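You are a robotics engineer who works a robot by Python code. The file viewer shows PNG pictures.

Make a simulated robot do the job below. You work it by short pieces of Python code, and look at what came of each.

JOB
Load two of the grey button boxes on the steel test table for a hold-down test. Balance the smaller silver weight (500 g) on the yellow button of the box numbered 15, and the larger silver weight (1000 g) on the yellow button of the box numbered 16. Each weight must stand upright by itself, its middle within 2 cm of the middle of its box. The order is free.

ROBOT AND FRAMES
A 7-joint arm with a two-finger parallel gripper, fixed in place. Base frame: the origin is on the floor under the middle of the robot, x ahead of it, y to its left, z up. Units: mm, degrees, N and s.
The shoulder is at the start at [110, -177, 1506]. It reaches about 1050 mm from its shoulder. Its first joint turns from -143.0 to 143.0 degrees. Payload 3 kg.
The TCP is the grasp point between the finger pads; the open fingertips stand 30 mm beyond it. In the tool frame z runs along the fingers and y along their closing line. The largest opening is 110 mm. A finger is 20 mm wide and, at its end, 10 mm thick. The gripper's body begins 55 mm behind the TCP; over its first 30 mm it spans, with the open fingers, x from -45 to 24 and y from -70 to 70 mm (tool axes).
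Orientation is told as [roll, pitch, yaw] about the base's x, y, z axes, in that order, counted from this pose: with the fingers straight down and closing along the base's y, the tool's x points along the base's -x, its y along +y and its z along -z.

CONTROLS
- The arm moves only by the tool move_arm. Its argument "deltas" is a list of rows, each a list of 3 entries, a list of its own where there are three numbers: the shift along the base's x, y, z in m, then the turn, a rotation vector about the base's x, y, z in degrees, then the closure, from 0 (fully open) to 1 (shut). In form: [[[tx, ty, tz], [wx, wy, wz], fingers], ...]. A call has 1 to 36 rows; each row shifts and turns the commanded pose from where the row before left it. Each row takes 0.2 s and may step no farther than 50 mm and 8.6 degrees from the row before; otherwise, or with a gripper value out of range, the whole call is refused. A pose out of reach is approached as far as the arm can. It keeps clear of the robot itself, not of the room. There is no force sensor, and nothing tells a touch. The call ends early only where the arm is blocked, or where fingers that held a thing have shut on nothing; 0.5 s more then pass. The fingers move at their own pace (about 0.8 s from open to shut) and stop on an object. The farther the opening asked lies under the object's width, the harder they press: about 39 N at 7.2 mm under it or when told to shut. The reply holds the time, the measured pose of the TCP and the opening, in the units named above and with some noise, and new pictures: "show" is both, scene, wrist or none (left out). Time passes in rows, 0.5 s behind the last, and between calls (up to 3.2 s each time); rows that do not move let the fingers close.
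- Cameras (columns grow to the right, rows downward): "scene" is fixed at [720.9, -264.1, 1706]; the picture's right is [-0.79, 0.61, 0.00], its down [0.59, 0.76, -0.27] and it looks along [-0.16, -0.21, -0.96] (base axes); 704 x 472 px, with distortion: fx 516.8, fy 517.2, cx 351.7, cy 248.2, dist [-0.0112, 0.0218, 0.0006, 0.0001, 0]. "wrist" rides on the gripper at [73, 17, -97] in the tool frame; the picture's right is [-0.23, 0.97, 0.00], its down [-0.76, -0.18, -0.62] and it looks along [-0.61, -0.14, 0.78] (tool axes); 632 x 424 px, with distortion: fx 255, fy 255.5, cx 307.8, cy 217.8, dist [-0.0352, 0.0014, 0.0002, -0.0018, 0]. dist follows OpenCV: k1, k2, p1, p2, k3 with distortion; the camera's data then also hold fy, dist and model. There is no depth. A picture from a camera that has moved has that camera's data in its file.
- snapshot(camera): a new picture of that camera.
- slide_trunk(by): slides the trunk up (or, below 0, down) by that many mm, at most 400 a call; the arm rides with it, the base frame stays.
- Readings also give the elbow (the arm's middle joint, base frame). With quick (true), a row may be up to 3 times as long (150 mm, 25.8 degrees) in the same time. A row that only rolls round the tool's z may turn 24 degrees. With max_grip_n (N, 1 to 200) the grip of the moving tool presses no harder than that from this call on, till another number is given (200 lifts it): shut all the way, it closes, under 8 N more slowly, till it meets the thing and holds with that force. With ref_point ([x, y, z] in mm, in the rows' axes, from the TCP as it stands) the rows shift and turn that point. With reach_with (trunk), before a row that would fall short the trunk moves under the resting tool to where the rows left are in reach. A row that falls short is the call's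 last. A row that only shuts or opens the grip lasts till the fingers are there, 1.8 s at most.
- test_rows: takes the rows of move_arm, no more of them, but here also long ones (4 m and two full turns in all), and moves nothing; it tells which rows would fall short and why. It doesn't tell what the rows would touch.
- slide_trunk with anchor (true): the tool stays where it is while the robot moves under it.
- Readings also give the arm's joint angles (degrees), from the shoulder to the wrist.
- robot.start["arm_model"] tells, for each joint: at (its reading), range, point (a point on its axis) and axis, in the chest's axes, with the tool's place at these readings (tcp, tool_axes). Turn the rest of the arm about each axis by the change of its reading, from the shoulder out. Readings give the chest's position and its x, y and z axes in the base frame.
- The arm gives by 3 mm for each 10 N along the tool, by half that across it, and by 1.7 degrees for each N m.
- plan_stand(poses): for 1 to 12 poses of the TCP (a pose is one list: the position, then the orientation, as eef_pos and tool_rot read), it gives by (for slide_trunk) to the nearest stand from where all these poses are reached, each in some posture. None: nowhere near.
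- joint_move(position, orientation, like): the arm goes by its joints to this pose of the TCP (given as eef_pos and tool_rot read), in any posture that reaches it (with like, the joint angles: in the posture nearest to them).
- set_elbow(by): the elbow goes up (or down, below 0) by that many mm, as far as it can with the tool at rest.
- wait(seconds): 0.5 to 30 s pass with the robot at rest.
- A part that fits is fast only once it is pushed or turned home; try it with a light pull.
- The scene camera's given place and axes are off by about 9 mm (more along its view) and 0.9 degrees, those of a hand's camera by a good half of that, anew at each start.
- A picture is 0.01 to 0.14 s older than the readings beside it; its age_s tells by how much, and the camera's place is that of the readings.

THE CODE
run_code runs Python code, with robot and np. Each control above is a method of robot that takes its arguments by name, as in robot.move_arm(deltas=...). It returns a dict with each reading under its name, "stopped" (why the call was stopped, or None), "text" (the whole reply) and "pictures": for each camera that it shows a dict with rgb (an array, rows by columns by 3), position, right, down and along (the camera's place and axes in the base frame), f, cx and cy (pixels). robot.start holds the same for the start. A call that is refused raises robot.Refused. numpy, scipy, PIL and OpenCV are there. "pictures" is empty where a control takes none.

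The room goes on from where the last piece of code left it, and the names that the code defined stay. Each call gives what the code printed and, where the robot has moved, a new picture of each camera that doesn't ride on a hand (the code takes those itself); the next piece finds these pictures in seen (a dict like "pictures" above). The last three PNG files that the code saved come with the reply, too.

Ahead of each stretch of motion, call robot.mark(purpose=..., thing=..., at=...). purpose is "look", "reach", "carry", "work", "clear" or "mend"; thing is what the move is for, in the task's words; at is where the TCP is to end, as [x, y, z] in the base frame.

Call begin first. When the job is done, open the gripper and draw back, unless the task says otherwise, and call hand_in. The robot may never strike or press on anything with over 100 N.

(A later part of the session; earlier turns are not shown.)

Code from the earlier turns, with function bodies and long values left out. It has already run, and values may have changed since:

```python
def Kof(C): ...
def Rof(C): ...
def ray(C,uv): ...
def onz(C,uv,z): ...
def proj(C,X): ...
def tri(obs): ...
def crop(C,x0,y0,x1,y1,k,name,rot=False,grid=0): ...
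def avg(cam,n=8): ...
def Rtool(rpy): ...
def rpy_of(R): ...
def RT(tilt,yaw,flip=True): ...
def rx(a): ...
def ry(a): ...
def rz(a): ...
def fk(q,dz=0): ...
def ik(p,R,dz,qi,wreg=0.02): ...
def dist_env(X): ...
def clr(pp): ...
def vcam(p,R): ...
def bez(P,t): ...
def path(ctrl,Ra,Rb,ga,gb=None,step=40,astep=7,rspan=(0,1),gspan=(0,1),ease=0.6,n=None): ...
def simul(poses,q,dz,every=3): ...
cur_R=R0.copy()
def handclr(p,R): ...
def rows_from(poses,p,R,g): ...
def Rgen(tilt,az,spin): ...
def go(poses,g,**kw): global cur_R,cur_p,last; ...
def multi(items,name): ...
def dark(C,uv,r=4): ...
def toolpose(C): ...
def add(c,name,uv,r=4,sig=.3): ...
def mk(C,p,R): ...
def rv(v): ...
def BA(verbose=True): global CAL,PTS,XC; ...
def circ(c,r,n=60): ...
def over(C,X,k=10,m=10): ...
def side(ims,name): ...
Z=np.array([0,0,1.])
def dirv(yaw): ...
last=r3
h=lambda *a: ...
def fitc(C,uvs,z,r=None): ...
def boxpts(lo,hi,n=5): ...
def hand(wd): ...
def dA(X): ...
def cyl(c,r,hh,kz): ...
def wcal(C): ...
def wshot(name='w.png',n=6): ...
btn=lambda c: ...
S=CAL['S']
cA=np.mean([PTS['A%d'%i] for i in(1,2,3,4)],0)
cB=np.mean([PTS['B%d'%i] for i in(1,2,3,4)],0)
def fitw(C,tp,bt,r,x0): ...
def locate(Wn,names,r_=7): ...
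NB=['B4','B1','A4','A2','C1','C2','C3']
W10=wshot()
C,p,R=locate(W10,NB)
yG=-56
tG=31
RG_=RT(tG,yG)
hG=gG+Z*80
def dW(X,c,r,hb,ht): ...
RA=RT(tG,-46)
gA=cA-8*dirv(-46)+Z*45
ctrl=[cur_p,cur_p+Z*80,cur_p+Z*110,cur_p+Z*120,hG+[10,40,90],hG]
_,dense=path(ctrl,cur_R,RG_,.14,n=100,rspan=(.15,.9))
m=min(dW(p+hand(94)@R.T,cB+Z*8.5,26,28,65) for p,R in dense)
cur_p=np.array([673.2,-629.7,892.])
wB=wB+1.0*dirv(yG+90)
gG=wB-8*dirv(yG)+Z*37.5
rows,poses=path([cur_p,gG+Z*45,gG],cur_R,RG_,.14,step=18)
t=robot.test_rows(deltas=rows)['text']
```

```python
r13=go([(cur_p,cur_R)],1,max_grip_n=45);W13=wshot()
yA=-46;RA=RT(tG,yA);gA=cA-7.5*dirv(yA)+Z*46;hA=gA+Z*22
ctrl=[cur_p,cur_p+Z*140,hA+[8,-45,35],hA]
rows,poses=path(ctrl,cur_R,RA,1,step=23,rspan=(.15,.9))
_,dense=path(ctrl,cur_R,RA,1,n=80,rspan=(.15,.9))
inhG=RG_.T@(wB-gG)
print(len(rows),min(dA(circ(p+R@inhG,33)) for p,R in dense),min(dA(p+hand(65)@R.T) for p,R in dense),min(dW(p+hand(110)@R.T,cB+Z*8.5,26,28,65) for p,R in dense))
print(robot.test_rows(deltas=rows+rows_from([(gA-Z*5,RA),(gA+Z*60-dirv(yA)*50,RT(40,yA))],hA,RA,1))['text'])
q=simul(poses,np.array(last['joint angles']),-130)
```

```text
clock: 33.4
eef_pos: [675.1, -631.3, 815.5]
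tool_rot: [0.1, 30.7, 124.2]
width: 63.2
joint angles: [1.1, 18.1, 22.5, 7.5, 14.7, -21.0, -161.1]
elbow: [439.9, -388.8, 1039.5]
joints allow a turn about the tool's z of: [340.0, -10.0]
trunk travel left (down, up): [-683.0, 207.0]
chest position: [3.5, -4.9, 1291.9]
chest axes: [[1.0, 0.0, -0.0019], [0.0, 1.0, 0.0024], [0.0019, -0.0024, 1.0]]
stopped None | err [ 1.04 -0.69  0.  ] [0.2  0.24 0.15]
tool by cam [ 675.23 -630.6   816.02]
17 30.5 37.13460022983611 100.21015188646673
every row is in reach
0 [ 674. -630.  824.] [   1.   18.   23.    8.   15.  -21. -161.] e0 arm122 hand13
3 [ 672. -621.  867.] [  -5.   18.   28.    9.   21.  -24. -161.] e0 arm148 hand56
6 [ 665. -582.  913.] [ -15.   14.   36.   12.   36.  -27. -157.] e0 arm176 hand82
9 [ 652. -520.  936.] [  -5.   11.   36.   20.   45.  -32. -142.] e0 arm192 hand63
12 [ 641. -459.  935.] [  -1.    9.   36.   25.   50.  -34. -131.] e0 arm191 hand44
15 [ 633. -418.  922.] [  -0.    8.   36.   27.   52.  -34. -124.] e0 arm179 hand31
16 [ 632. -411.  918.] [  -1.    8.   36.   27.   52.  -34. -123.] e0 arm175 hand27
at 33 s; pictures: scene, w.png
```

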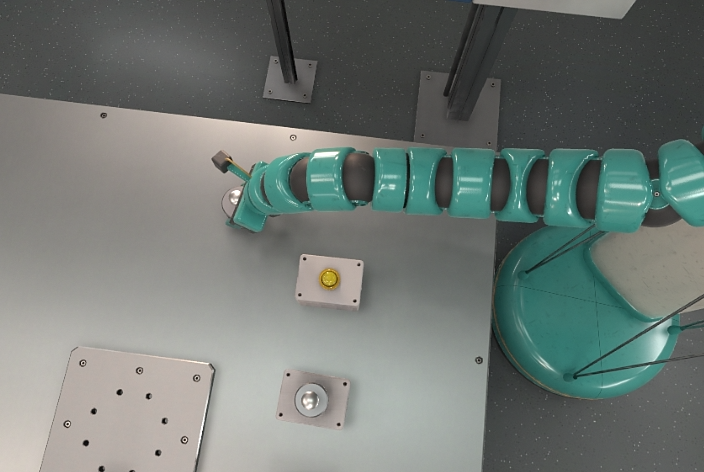

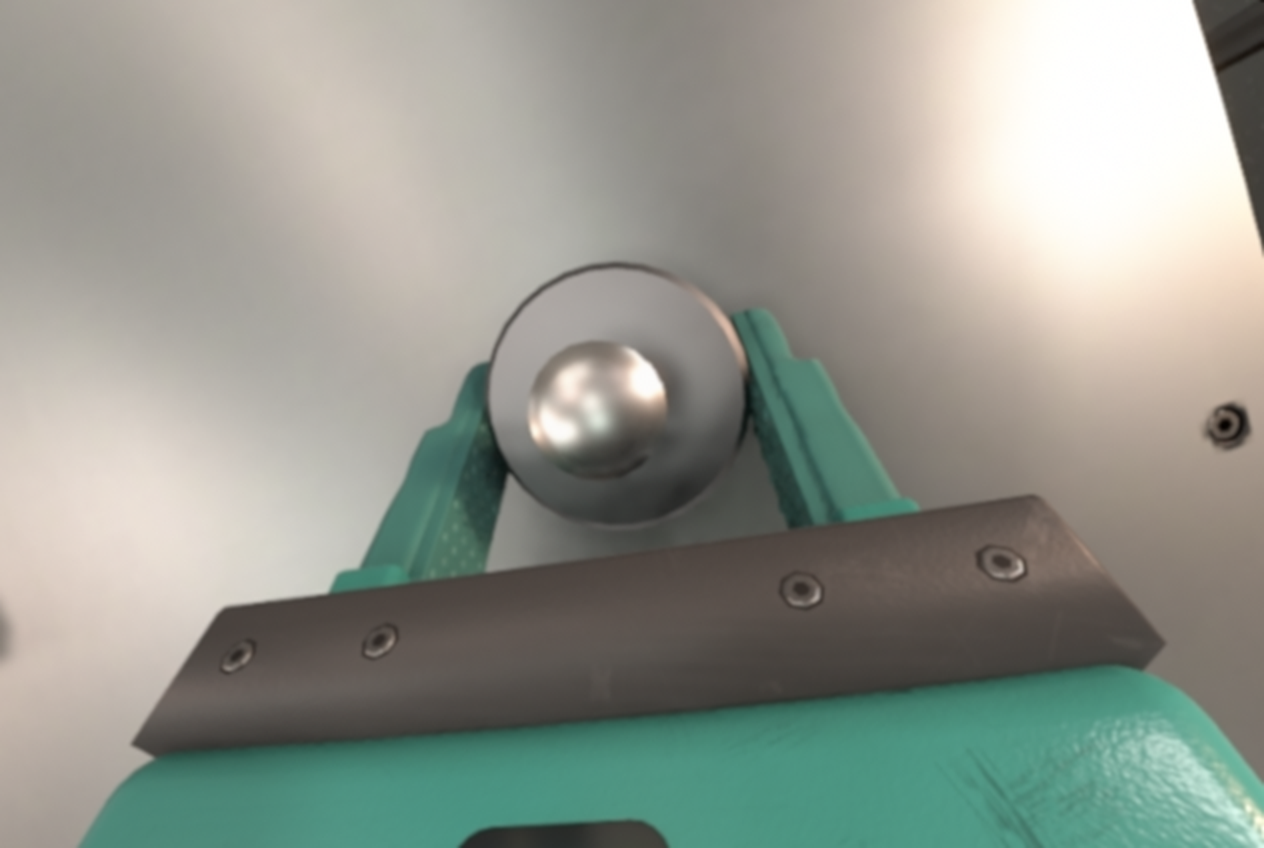

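```python
robot.mark(purpose='carry',thing='larger silver weight (1000 g) to the yellow button of box 16',at=gA.round().tolist())
r14=go(poses,1);W14=wshot()
multi([(W13,235,120,385,275,5),(W14,235,120,385,275,5)],'a.png')
```

```text
clock: 37.2
eef_pos: [631.4, -408.3, 916.2]
tool_rot: [0.1, 30.6, 134.3]
width: 63.2
joint angles: [5.6, 8.5, 28.5, 29.2, 41.0, -37.3, -127.3]
elbow: [348.5, -364.5, 1037.7]
joints allow a turn about the tool's z of: [300.0, -50.0]
trunk travel left (down, up): [-683.0, 207.0]
chest position: [3.2, -3.4, 1289.6]
chest axes: [[1.0, 0.0, -0.0021], [0.0, 1.0, 0.0025], [0.0021, -0.0025, 1.0]]
stopped None | err [-0.39  2.2  -1.44] [0.23 0.34 0.25]
tool by cam [ 630.75 -410.13  918.01]
at 37 s; pictures: scene, w.png, a.png
```

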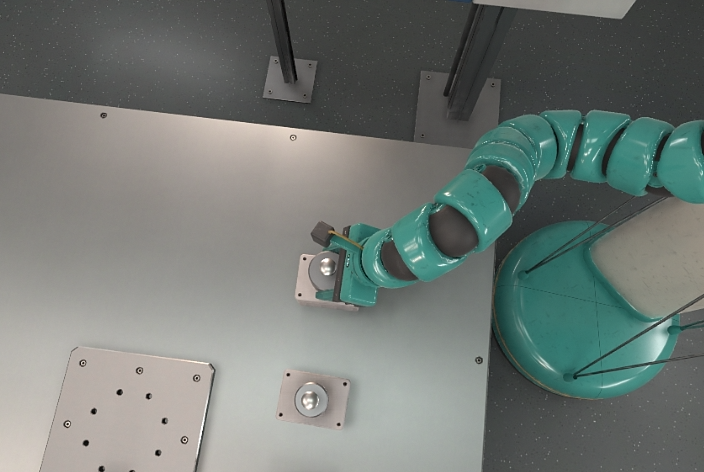

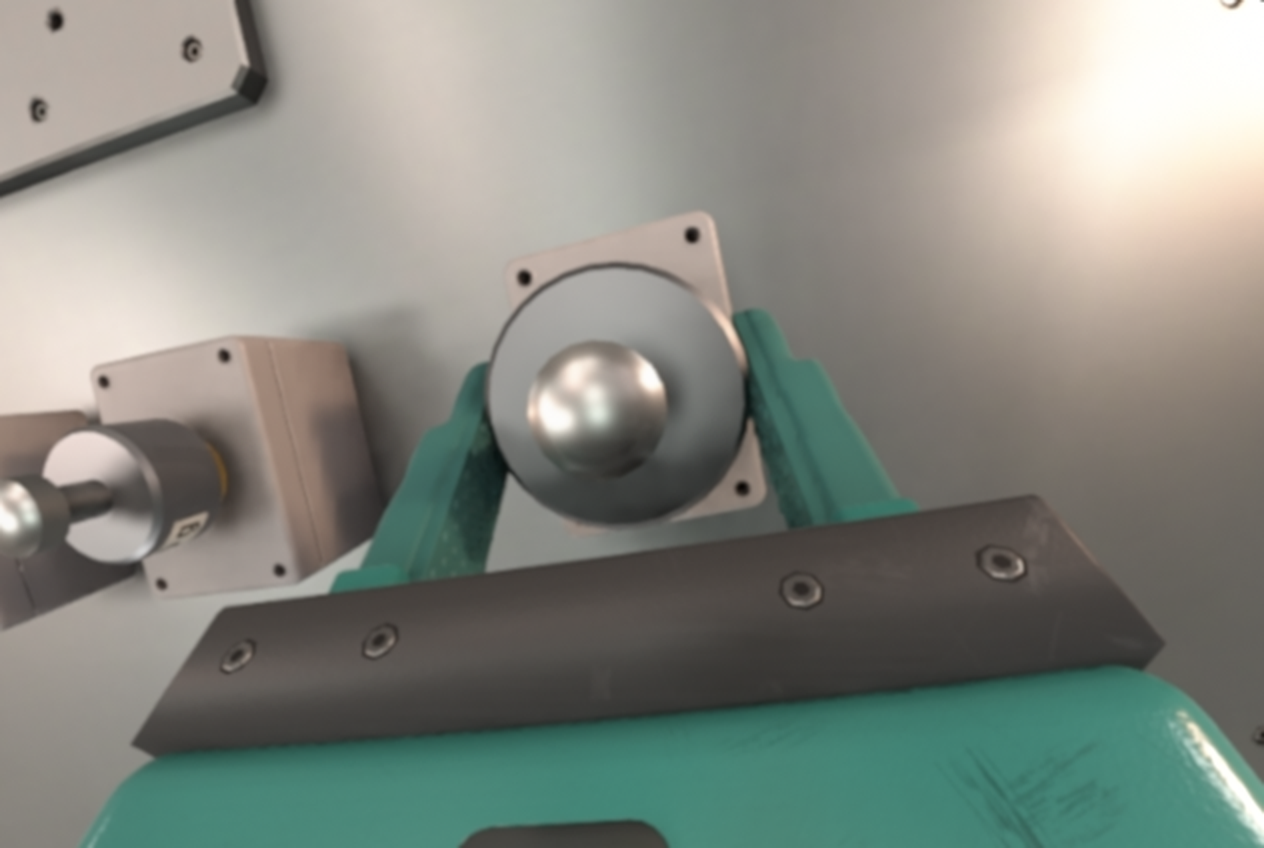

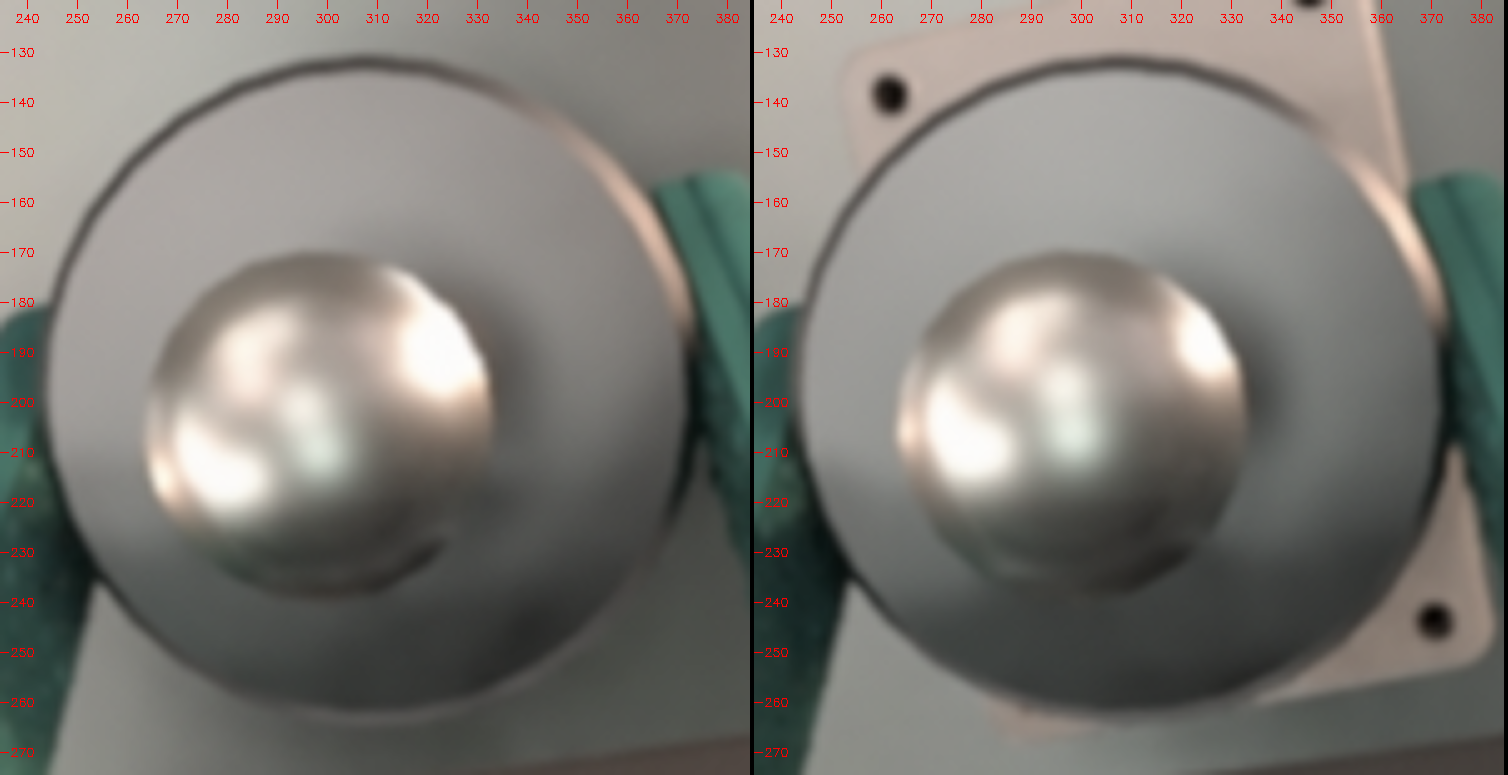

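```python
tpB=[(243.2,198),(251,164),(275,139.3),(307,130.7),(335,136),(361.5,157.5),(373,184),(308,264.3),(255,236.5),(345,253.5)]
C13=wcal(W13);p13,R13=toolpose(W13);c=fitc(C13,tpB,812);print(c)
inhG=R13.T@(np.r_[c[0][:2],778]-p13);upG=R13.T@Z;print(inhG)
NA=['A1','A4','A2','B1','B2','B3','B4']
C,p,R=locate(W14,NA,6);print('bottom rel. box centre',p+R@inhG-cA,'axis',R@upG*57.3)
side([over(C,cyl(cB+Z*8.5,26,26,53),7)],'a.png')
```

```text
(array([ 679.92, -636.53,   32.36]), array([-0.35,  0.05,  0.14, -0.04,  0.13,  0.01, -0.19,  0.09,  0.15,  0.01]))
[-13.03  -0.56  36.51]
locate corr [-0.88  0.3   1.19  0.17 -0.    0.06] res [ 0.07 -0.2   0.26  0.04 -0.34 -0.05  0.07  0.03 -0.03  0.01 -0.19  0.32  0.14 -0.08]
bottom rel. box centre [-1.5   1.14 31.53] axis [ 0.05 -0.16 57.3 ]
at 37 s; pictures: a.png
```

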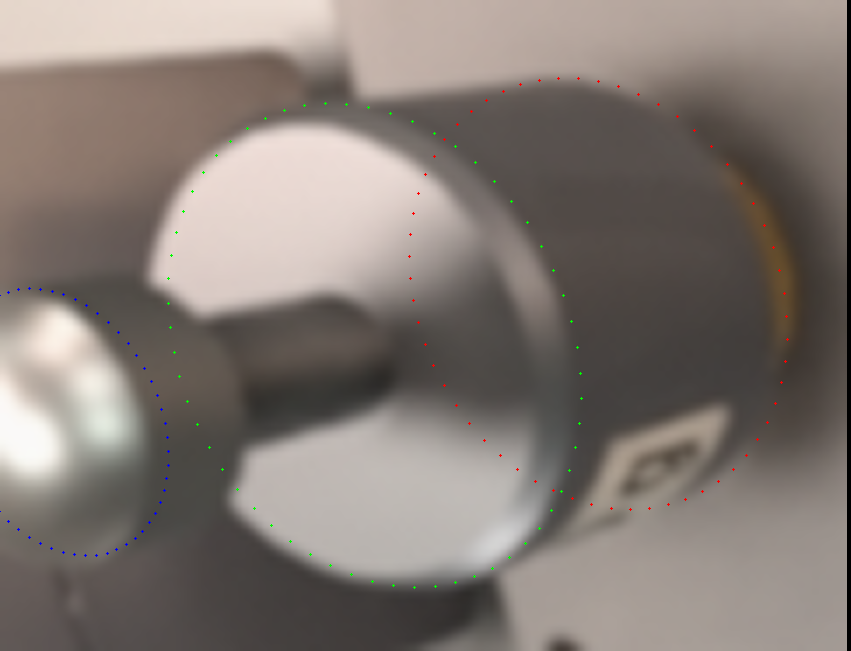

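```python
rows,poses=path([cur_p,cur_p+[1.5,-1.1,-16.5]],cur_R,cur_R,1,n=3)
r15=go(poses,1);W15=avg('wrist',6)
NA2=['A1','A4','B1','B2','B3','B4']
C,p,R=locate(W15,NA2,6);d=p+R@inhG-cA;print('bottom rel. box centre',d,'axis',R@upG*57.3)
if np.linalg.norm(d[:2])<4 and 12<d[2]<18:
    dd=np.r_[-d[:2],0];dzz=6.0-d[2]
    rows,poses=path([cur_p,cur_p+dd+Z*dzz*.3,cur_p+dd+Z*dzz],cur_R,cur_R,1,n=4)
    r16=go(poses,1);W16=wshot()
    C,p,R=locate(W16,NA2,6);print('bottom rel. box centre',p+R@inhG-cA,'axis',R@upG*57.3)
```

```text
clock: 38.0
eef_pos: [632.6, -410.3, 900.4]
tool_rot: [0.2, 30.6, 134.3]
width: 63.2
joint angles: [4.1, 7.9, 28.8, 28.5, 39.9, -36.2, -127.4]
elbow: [346.4, -366.3, 1028.0]
joints allow a turn about the tool's z of: [350.0, -50.0]
trunk travel left (down, up): [-683.0, 207.0]
chest position: [3.3, -3.5, 1289.5]
chest axes: [[1.0, 0.0, -0.0022], [0.0, 1.0, 0.0026], [0.0022, -0.0026, 1.0]]
stopped None | err [-0.69  1.3  -0.74] [0.17 0.4  0.2 ]
locate corr [-0.89 -1.2   1.98  0.13  0.02  0.08] res [-0.14 -0.05  0.11 -0.03 -0.01  0.02  0.14 -0.01 -0.25  0.2   0.16 -0.1 ]
bottom rel. box centre [ 0.06 -0.9  14.73] axis [ 0.15 -0.18 57.3 ]
clock: 39.0
eef_pos: [633.8, -411.2, 894.9]
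tool_rot: [0.1, 30.8, 134.3]
width: 63.2
joint angles: [3.4, 7.6, 28.9, 28.3, 39.4, -35.7, -127.3]
elbow: [347.1, -363.5, 1025.7]
joints allow a turn about the tool's z of: [350.0, -50.0]
trunk travel left (down, up): [-683.0, 207.0]
chest position: [2.7, -3.1, 1289.7]
chest axes: [[1.0, 0.0, -0.0017], [0.0, 1.0, 0.0023], [0.0017, -0.0023, 1.0]]
stopped None | err [ 0.58 -0.5   2.49] [0.08 0.2  0.25]
tool by cam [ 632.69 -410.6   894.49]
locate corr [-0.39 -0.5   1.84  0.14 -0.07 -0.02] res [ 0.23 -0.09  0.14  0.24 -0.19  0.31 -0.28 -1.48 -0.2   0.79  0.2   0.24]
bottom rel. box centre [ 1.09 -0.2   8.69] axis [-0.2  -0.05 57.3 ]
at 39 s; pictures: scene, w.png
```

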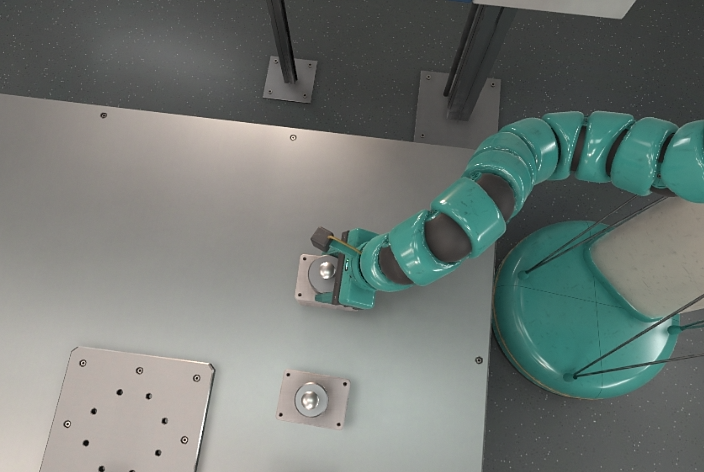

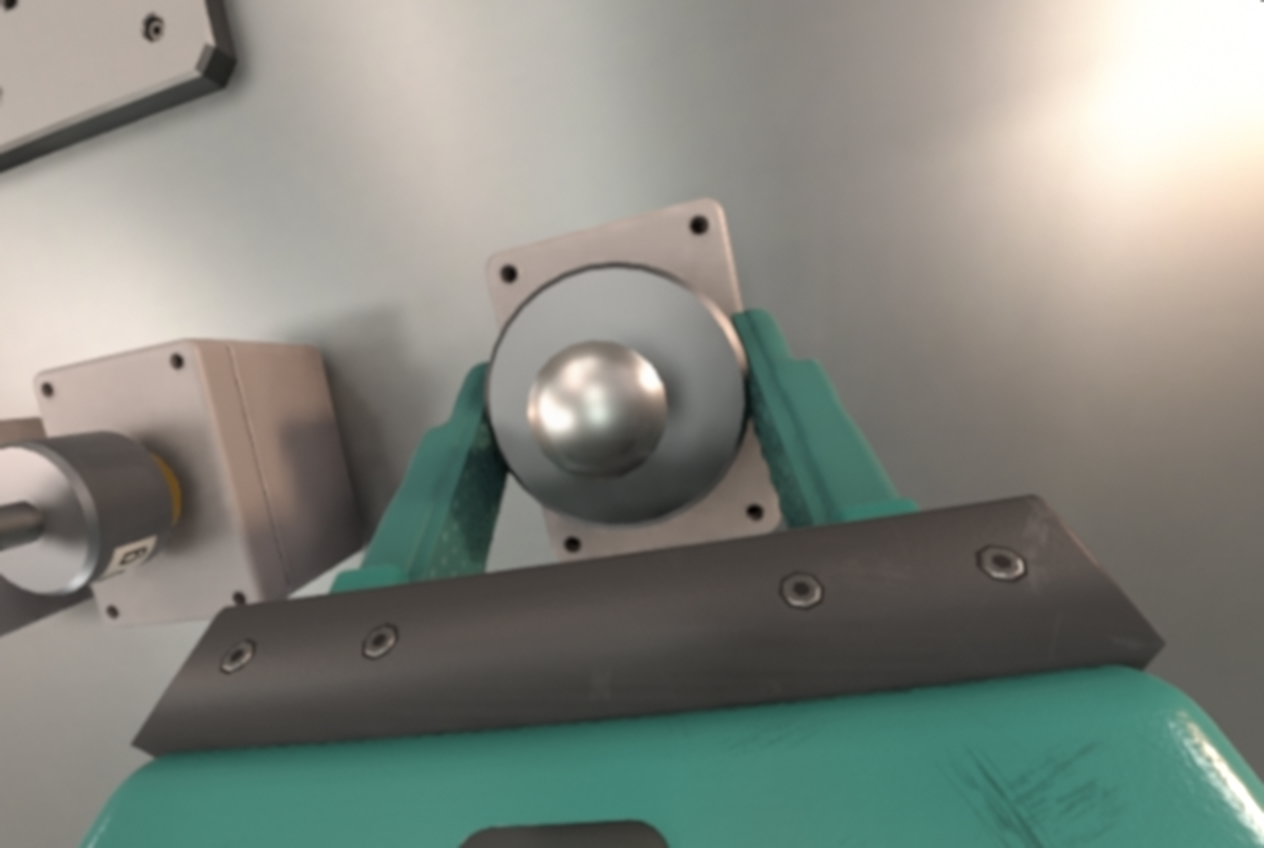

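```python
pr=p.copy()
okp=None
for back,up,tl in[(60,100,52),(40,100,52),(20,100,48),(0,100,45)]:
    e=cur_p+Z*up-dirv(yA)*back
    ctrl=[cur_p,cur_p+Z*60-dirv(yA)*back*.3,e]
    rows,poses=path(ctrl,cur_R,RT(tl,yA),0,step=25)
    _,dense=path(ctrl,cur_R,RT(tl,yA),0,n=50)
    m=min(dW(a+hand(110)@b.T,cA+Z*8.5,32.4,36,75) for a,b in dense)
    t=robot.test_rows(deltas=rows)['text'];print(back,up,tl,m,t)
    if t.startswith('every') and m>15: okp=poses;break
if okp:
    simul(okp,np.array(last['joint angles']),-130,2)
    robot.mark(purpose='clear',thing='larger silver weight (1000 g)',at=e.round().tolist())
    r17=go([(cur_p,cur_R)]*2+okp,[0.35,0]+[0]*len(okp));W17=wshot()
```

```text
60 100 52 17.947342351781923 every row is in reach
0 [ 631. -408.  903.] [   4.    7.   29.   29.   39.  -36. -126.] e0 arm159 hand12
2 [ 621. -398.  937.] [   7.    7.   30.   32.   39.  -36. -120.] e0 arm190 hand47
4 [ 605. -381.  972.] [  11.    7.   31.   36.   37.  -38. -115.] e0 arm224 hand84
6 [ 592. -368.  992.] [  11.    7.   36.   37.   43.  -37. -106.] e11 arm240 hand106
clock: 43.4
eef_pos: [591.3, -368.3, 992.1]
tool_rot: [-0.2, 51.7, 133.8]
width: 110.0
joint angles: [3.7, 4.4, 3.3, 36.7, -29.2, -38.4, -160.3]
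elbow: [337.6, -208.9, 959.8]
joints allow a turn about the tool's z of: [360.0, -10.0]
trunk travel left (down, up): [-683.0, 207.0]
chest position: [2.3, -2.4, 1290.2]
chest axes: [[1.0, 0.0, -0.0013], [0.0, 1.0, 0.0016], [0.0013, -0.0016, 1.0]]
stopped None | err [-0.25 -0.76 -0.31] [ 0.3   0.12 -0.04]
tool by cam [ 591.62 -368.25  992.64]
at 43 s; pictures: scene, w.png
```

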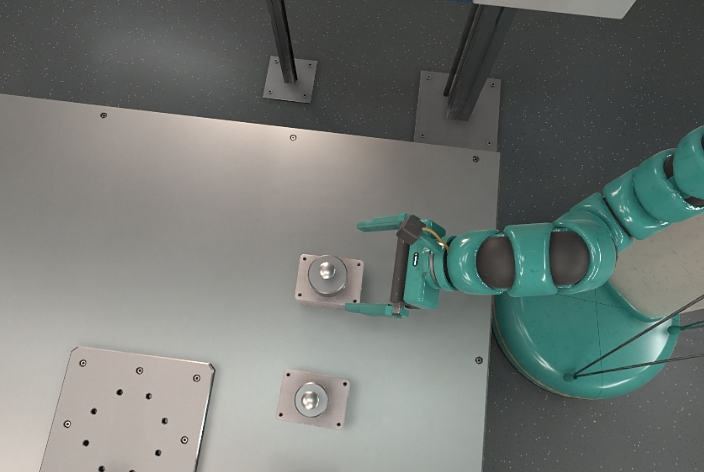

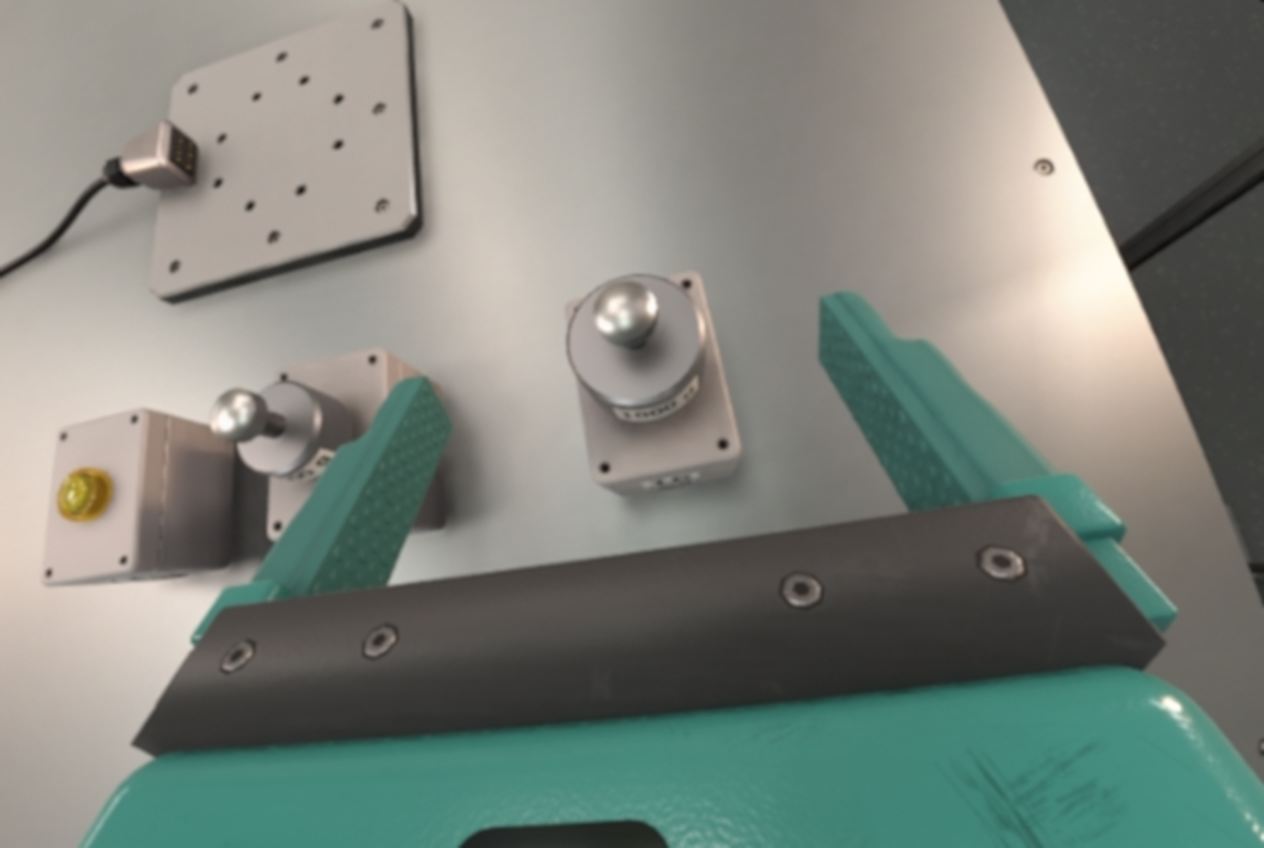

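```python
robot.wait(seconds=1.5)
Pf=avg('scene',6);Wf=avg('wrist',6);Sf=mk(Pf,S['position'],Rof(S))
C,p,R=locate(Wf,['A1','A2','A3','B1'],6)
side([over(Sf,cyl(cA+Z*8.5,32.3,34,61),9),over(Sf,cyl(cB+Z*8.5,26,26,53),9)],'a.png')
side([over(C,cyl(cA+Z*8.5,32.3,34,61),6),over(C,cyl(cB+Z*8.5,26,26,53),6)],'b.png')
print({nm:(dark(Pf,proj(S,PTS[nm])[0],3)-proj(S,PTS[nm])[0]).round(1).tolist() for nm in['A1','A2','A4','B1','B2','B3','B4']})
print('hand clearance',dW(p+hand(110)@R.T,cA+Z*8.5,32.4,36,75),'arm',clr(fk(last['joint angles'],-130)[0]))
```

```text
locate corr [-2.27  0.81  1.21 -0.05  0.08  0.03] res [ 0.28 -0.21 -0.12 -0.02 -0.19  0.02  0.06  0.24]
{'A1': [-0.1, 0.0], 'A2': [0.0, 0.0], 'A4': [-0.0, 0.1], 'B1': [-0.0, -0.1], 'B2': [-0.1, -0.1], 'B3': [0.0, 0.0], 'B4': [0.0, 0.1]}
hand clearance 70.55225110959653 arm 189.4328039207604
at 45 s; pictures: scene, a.png, b.png
```

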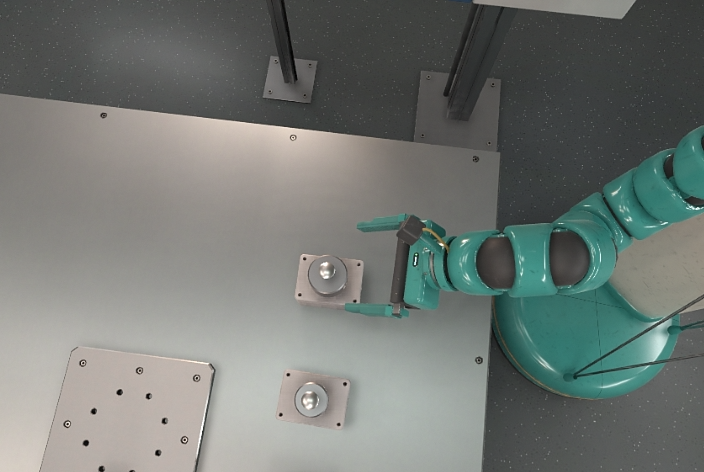

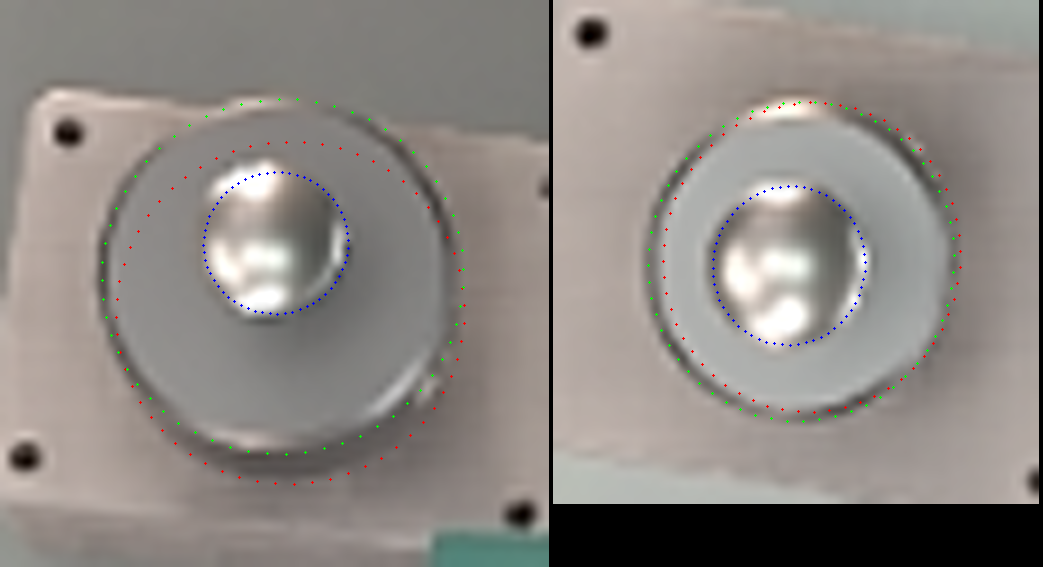

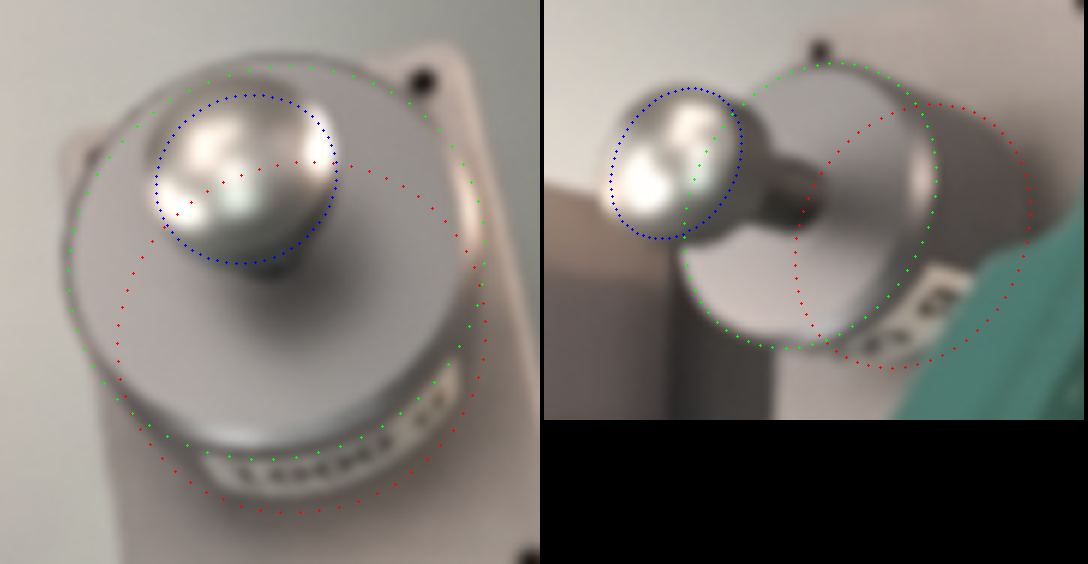

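Request:
hand_in()

```text
Handed in.
```

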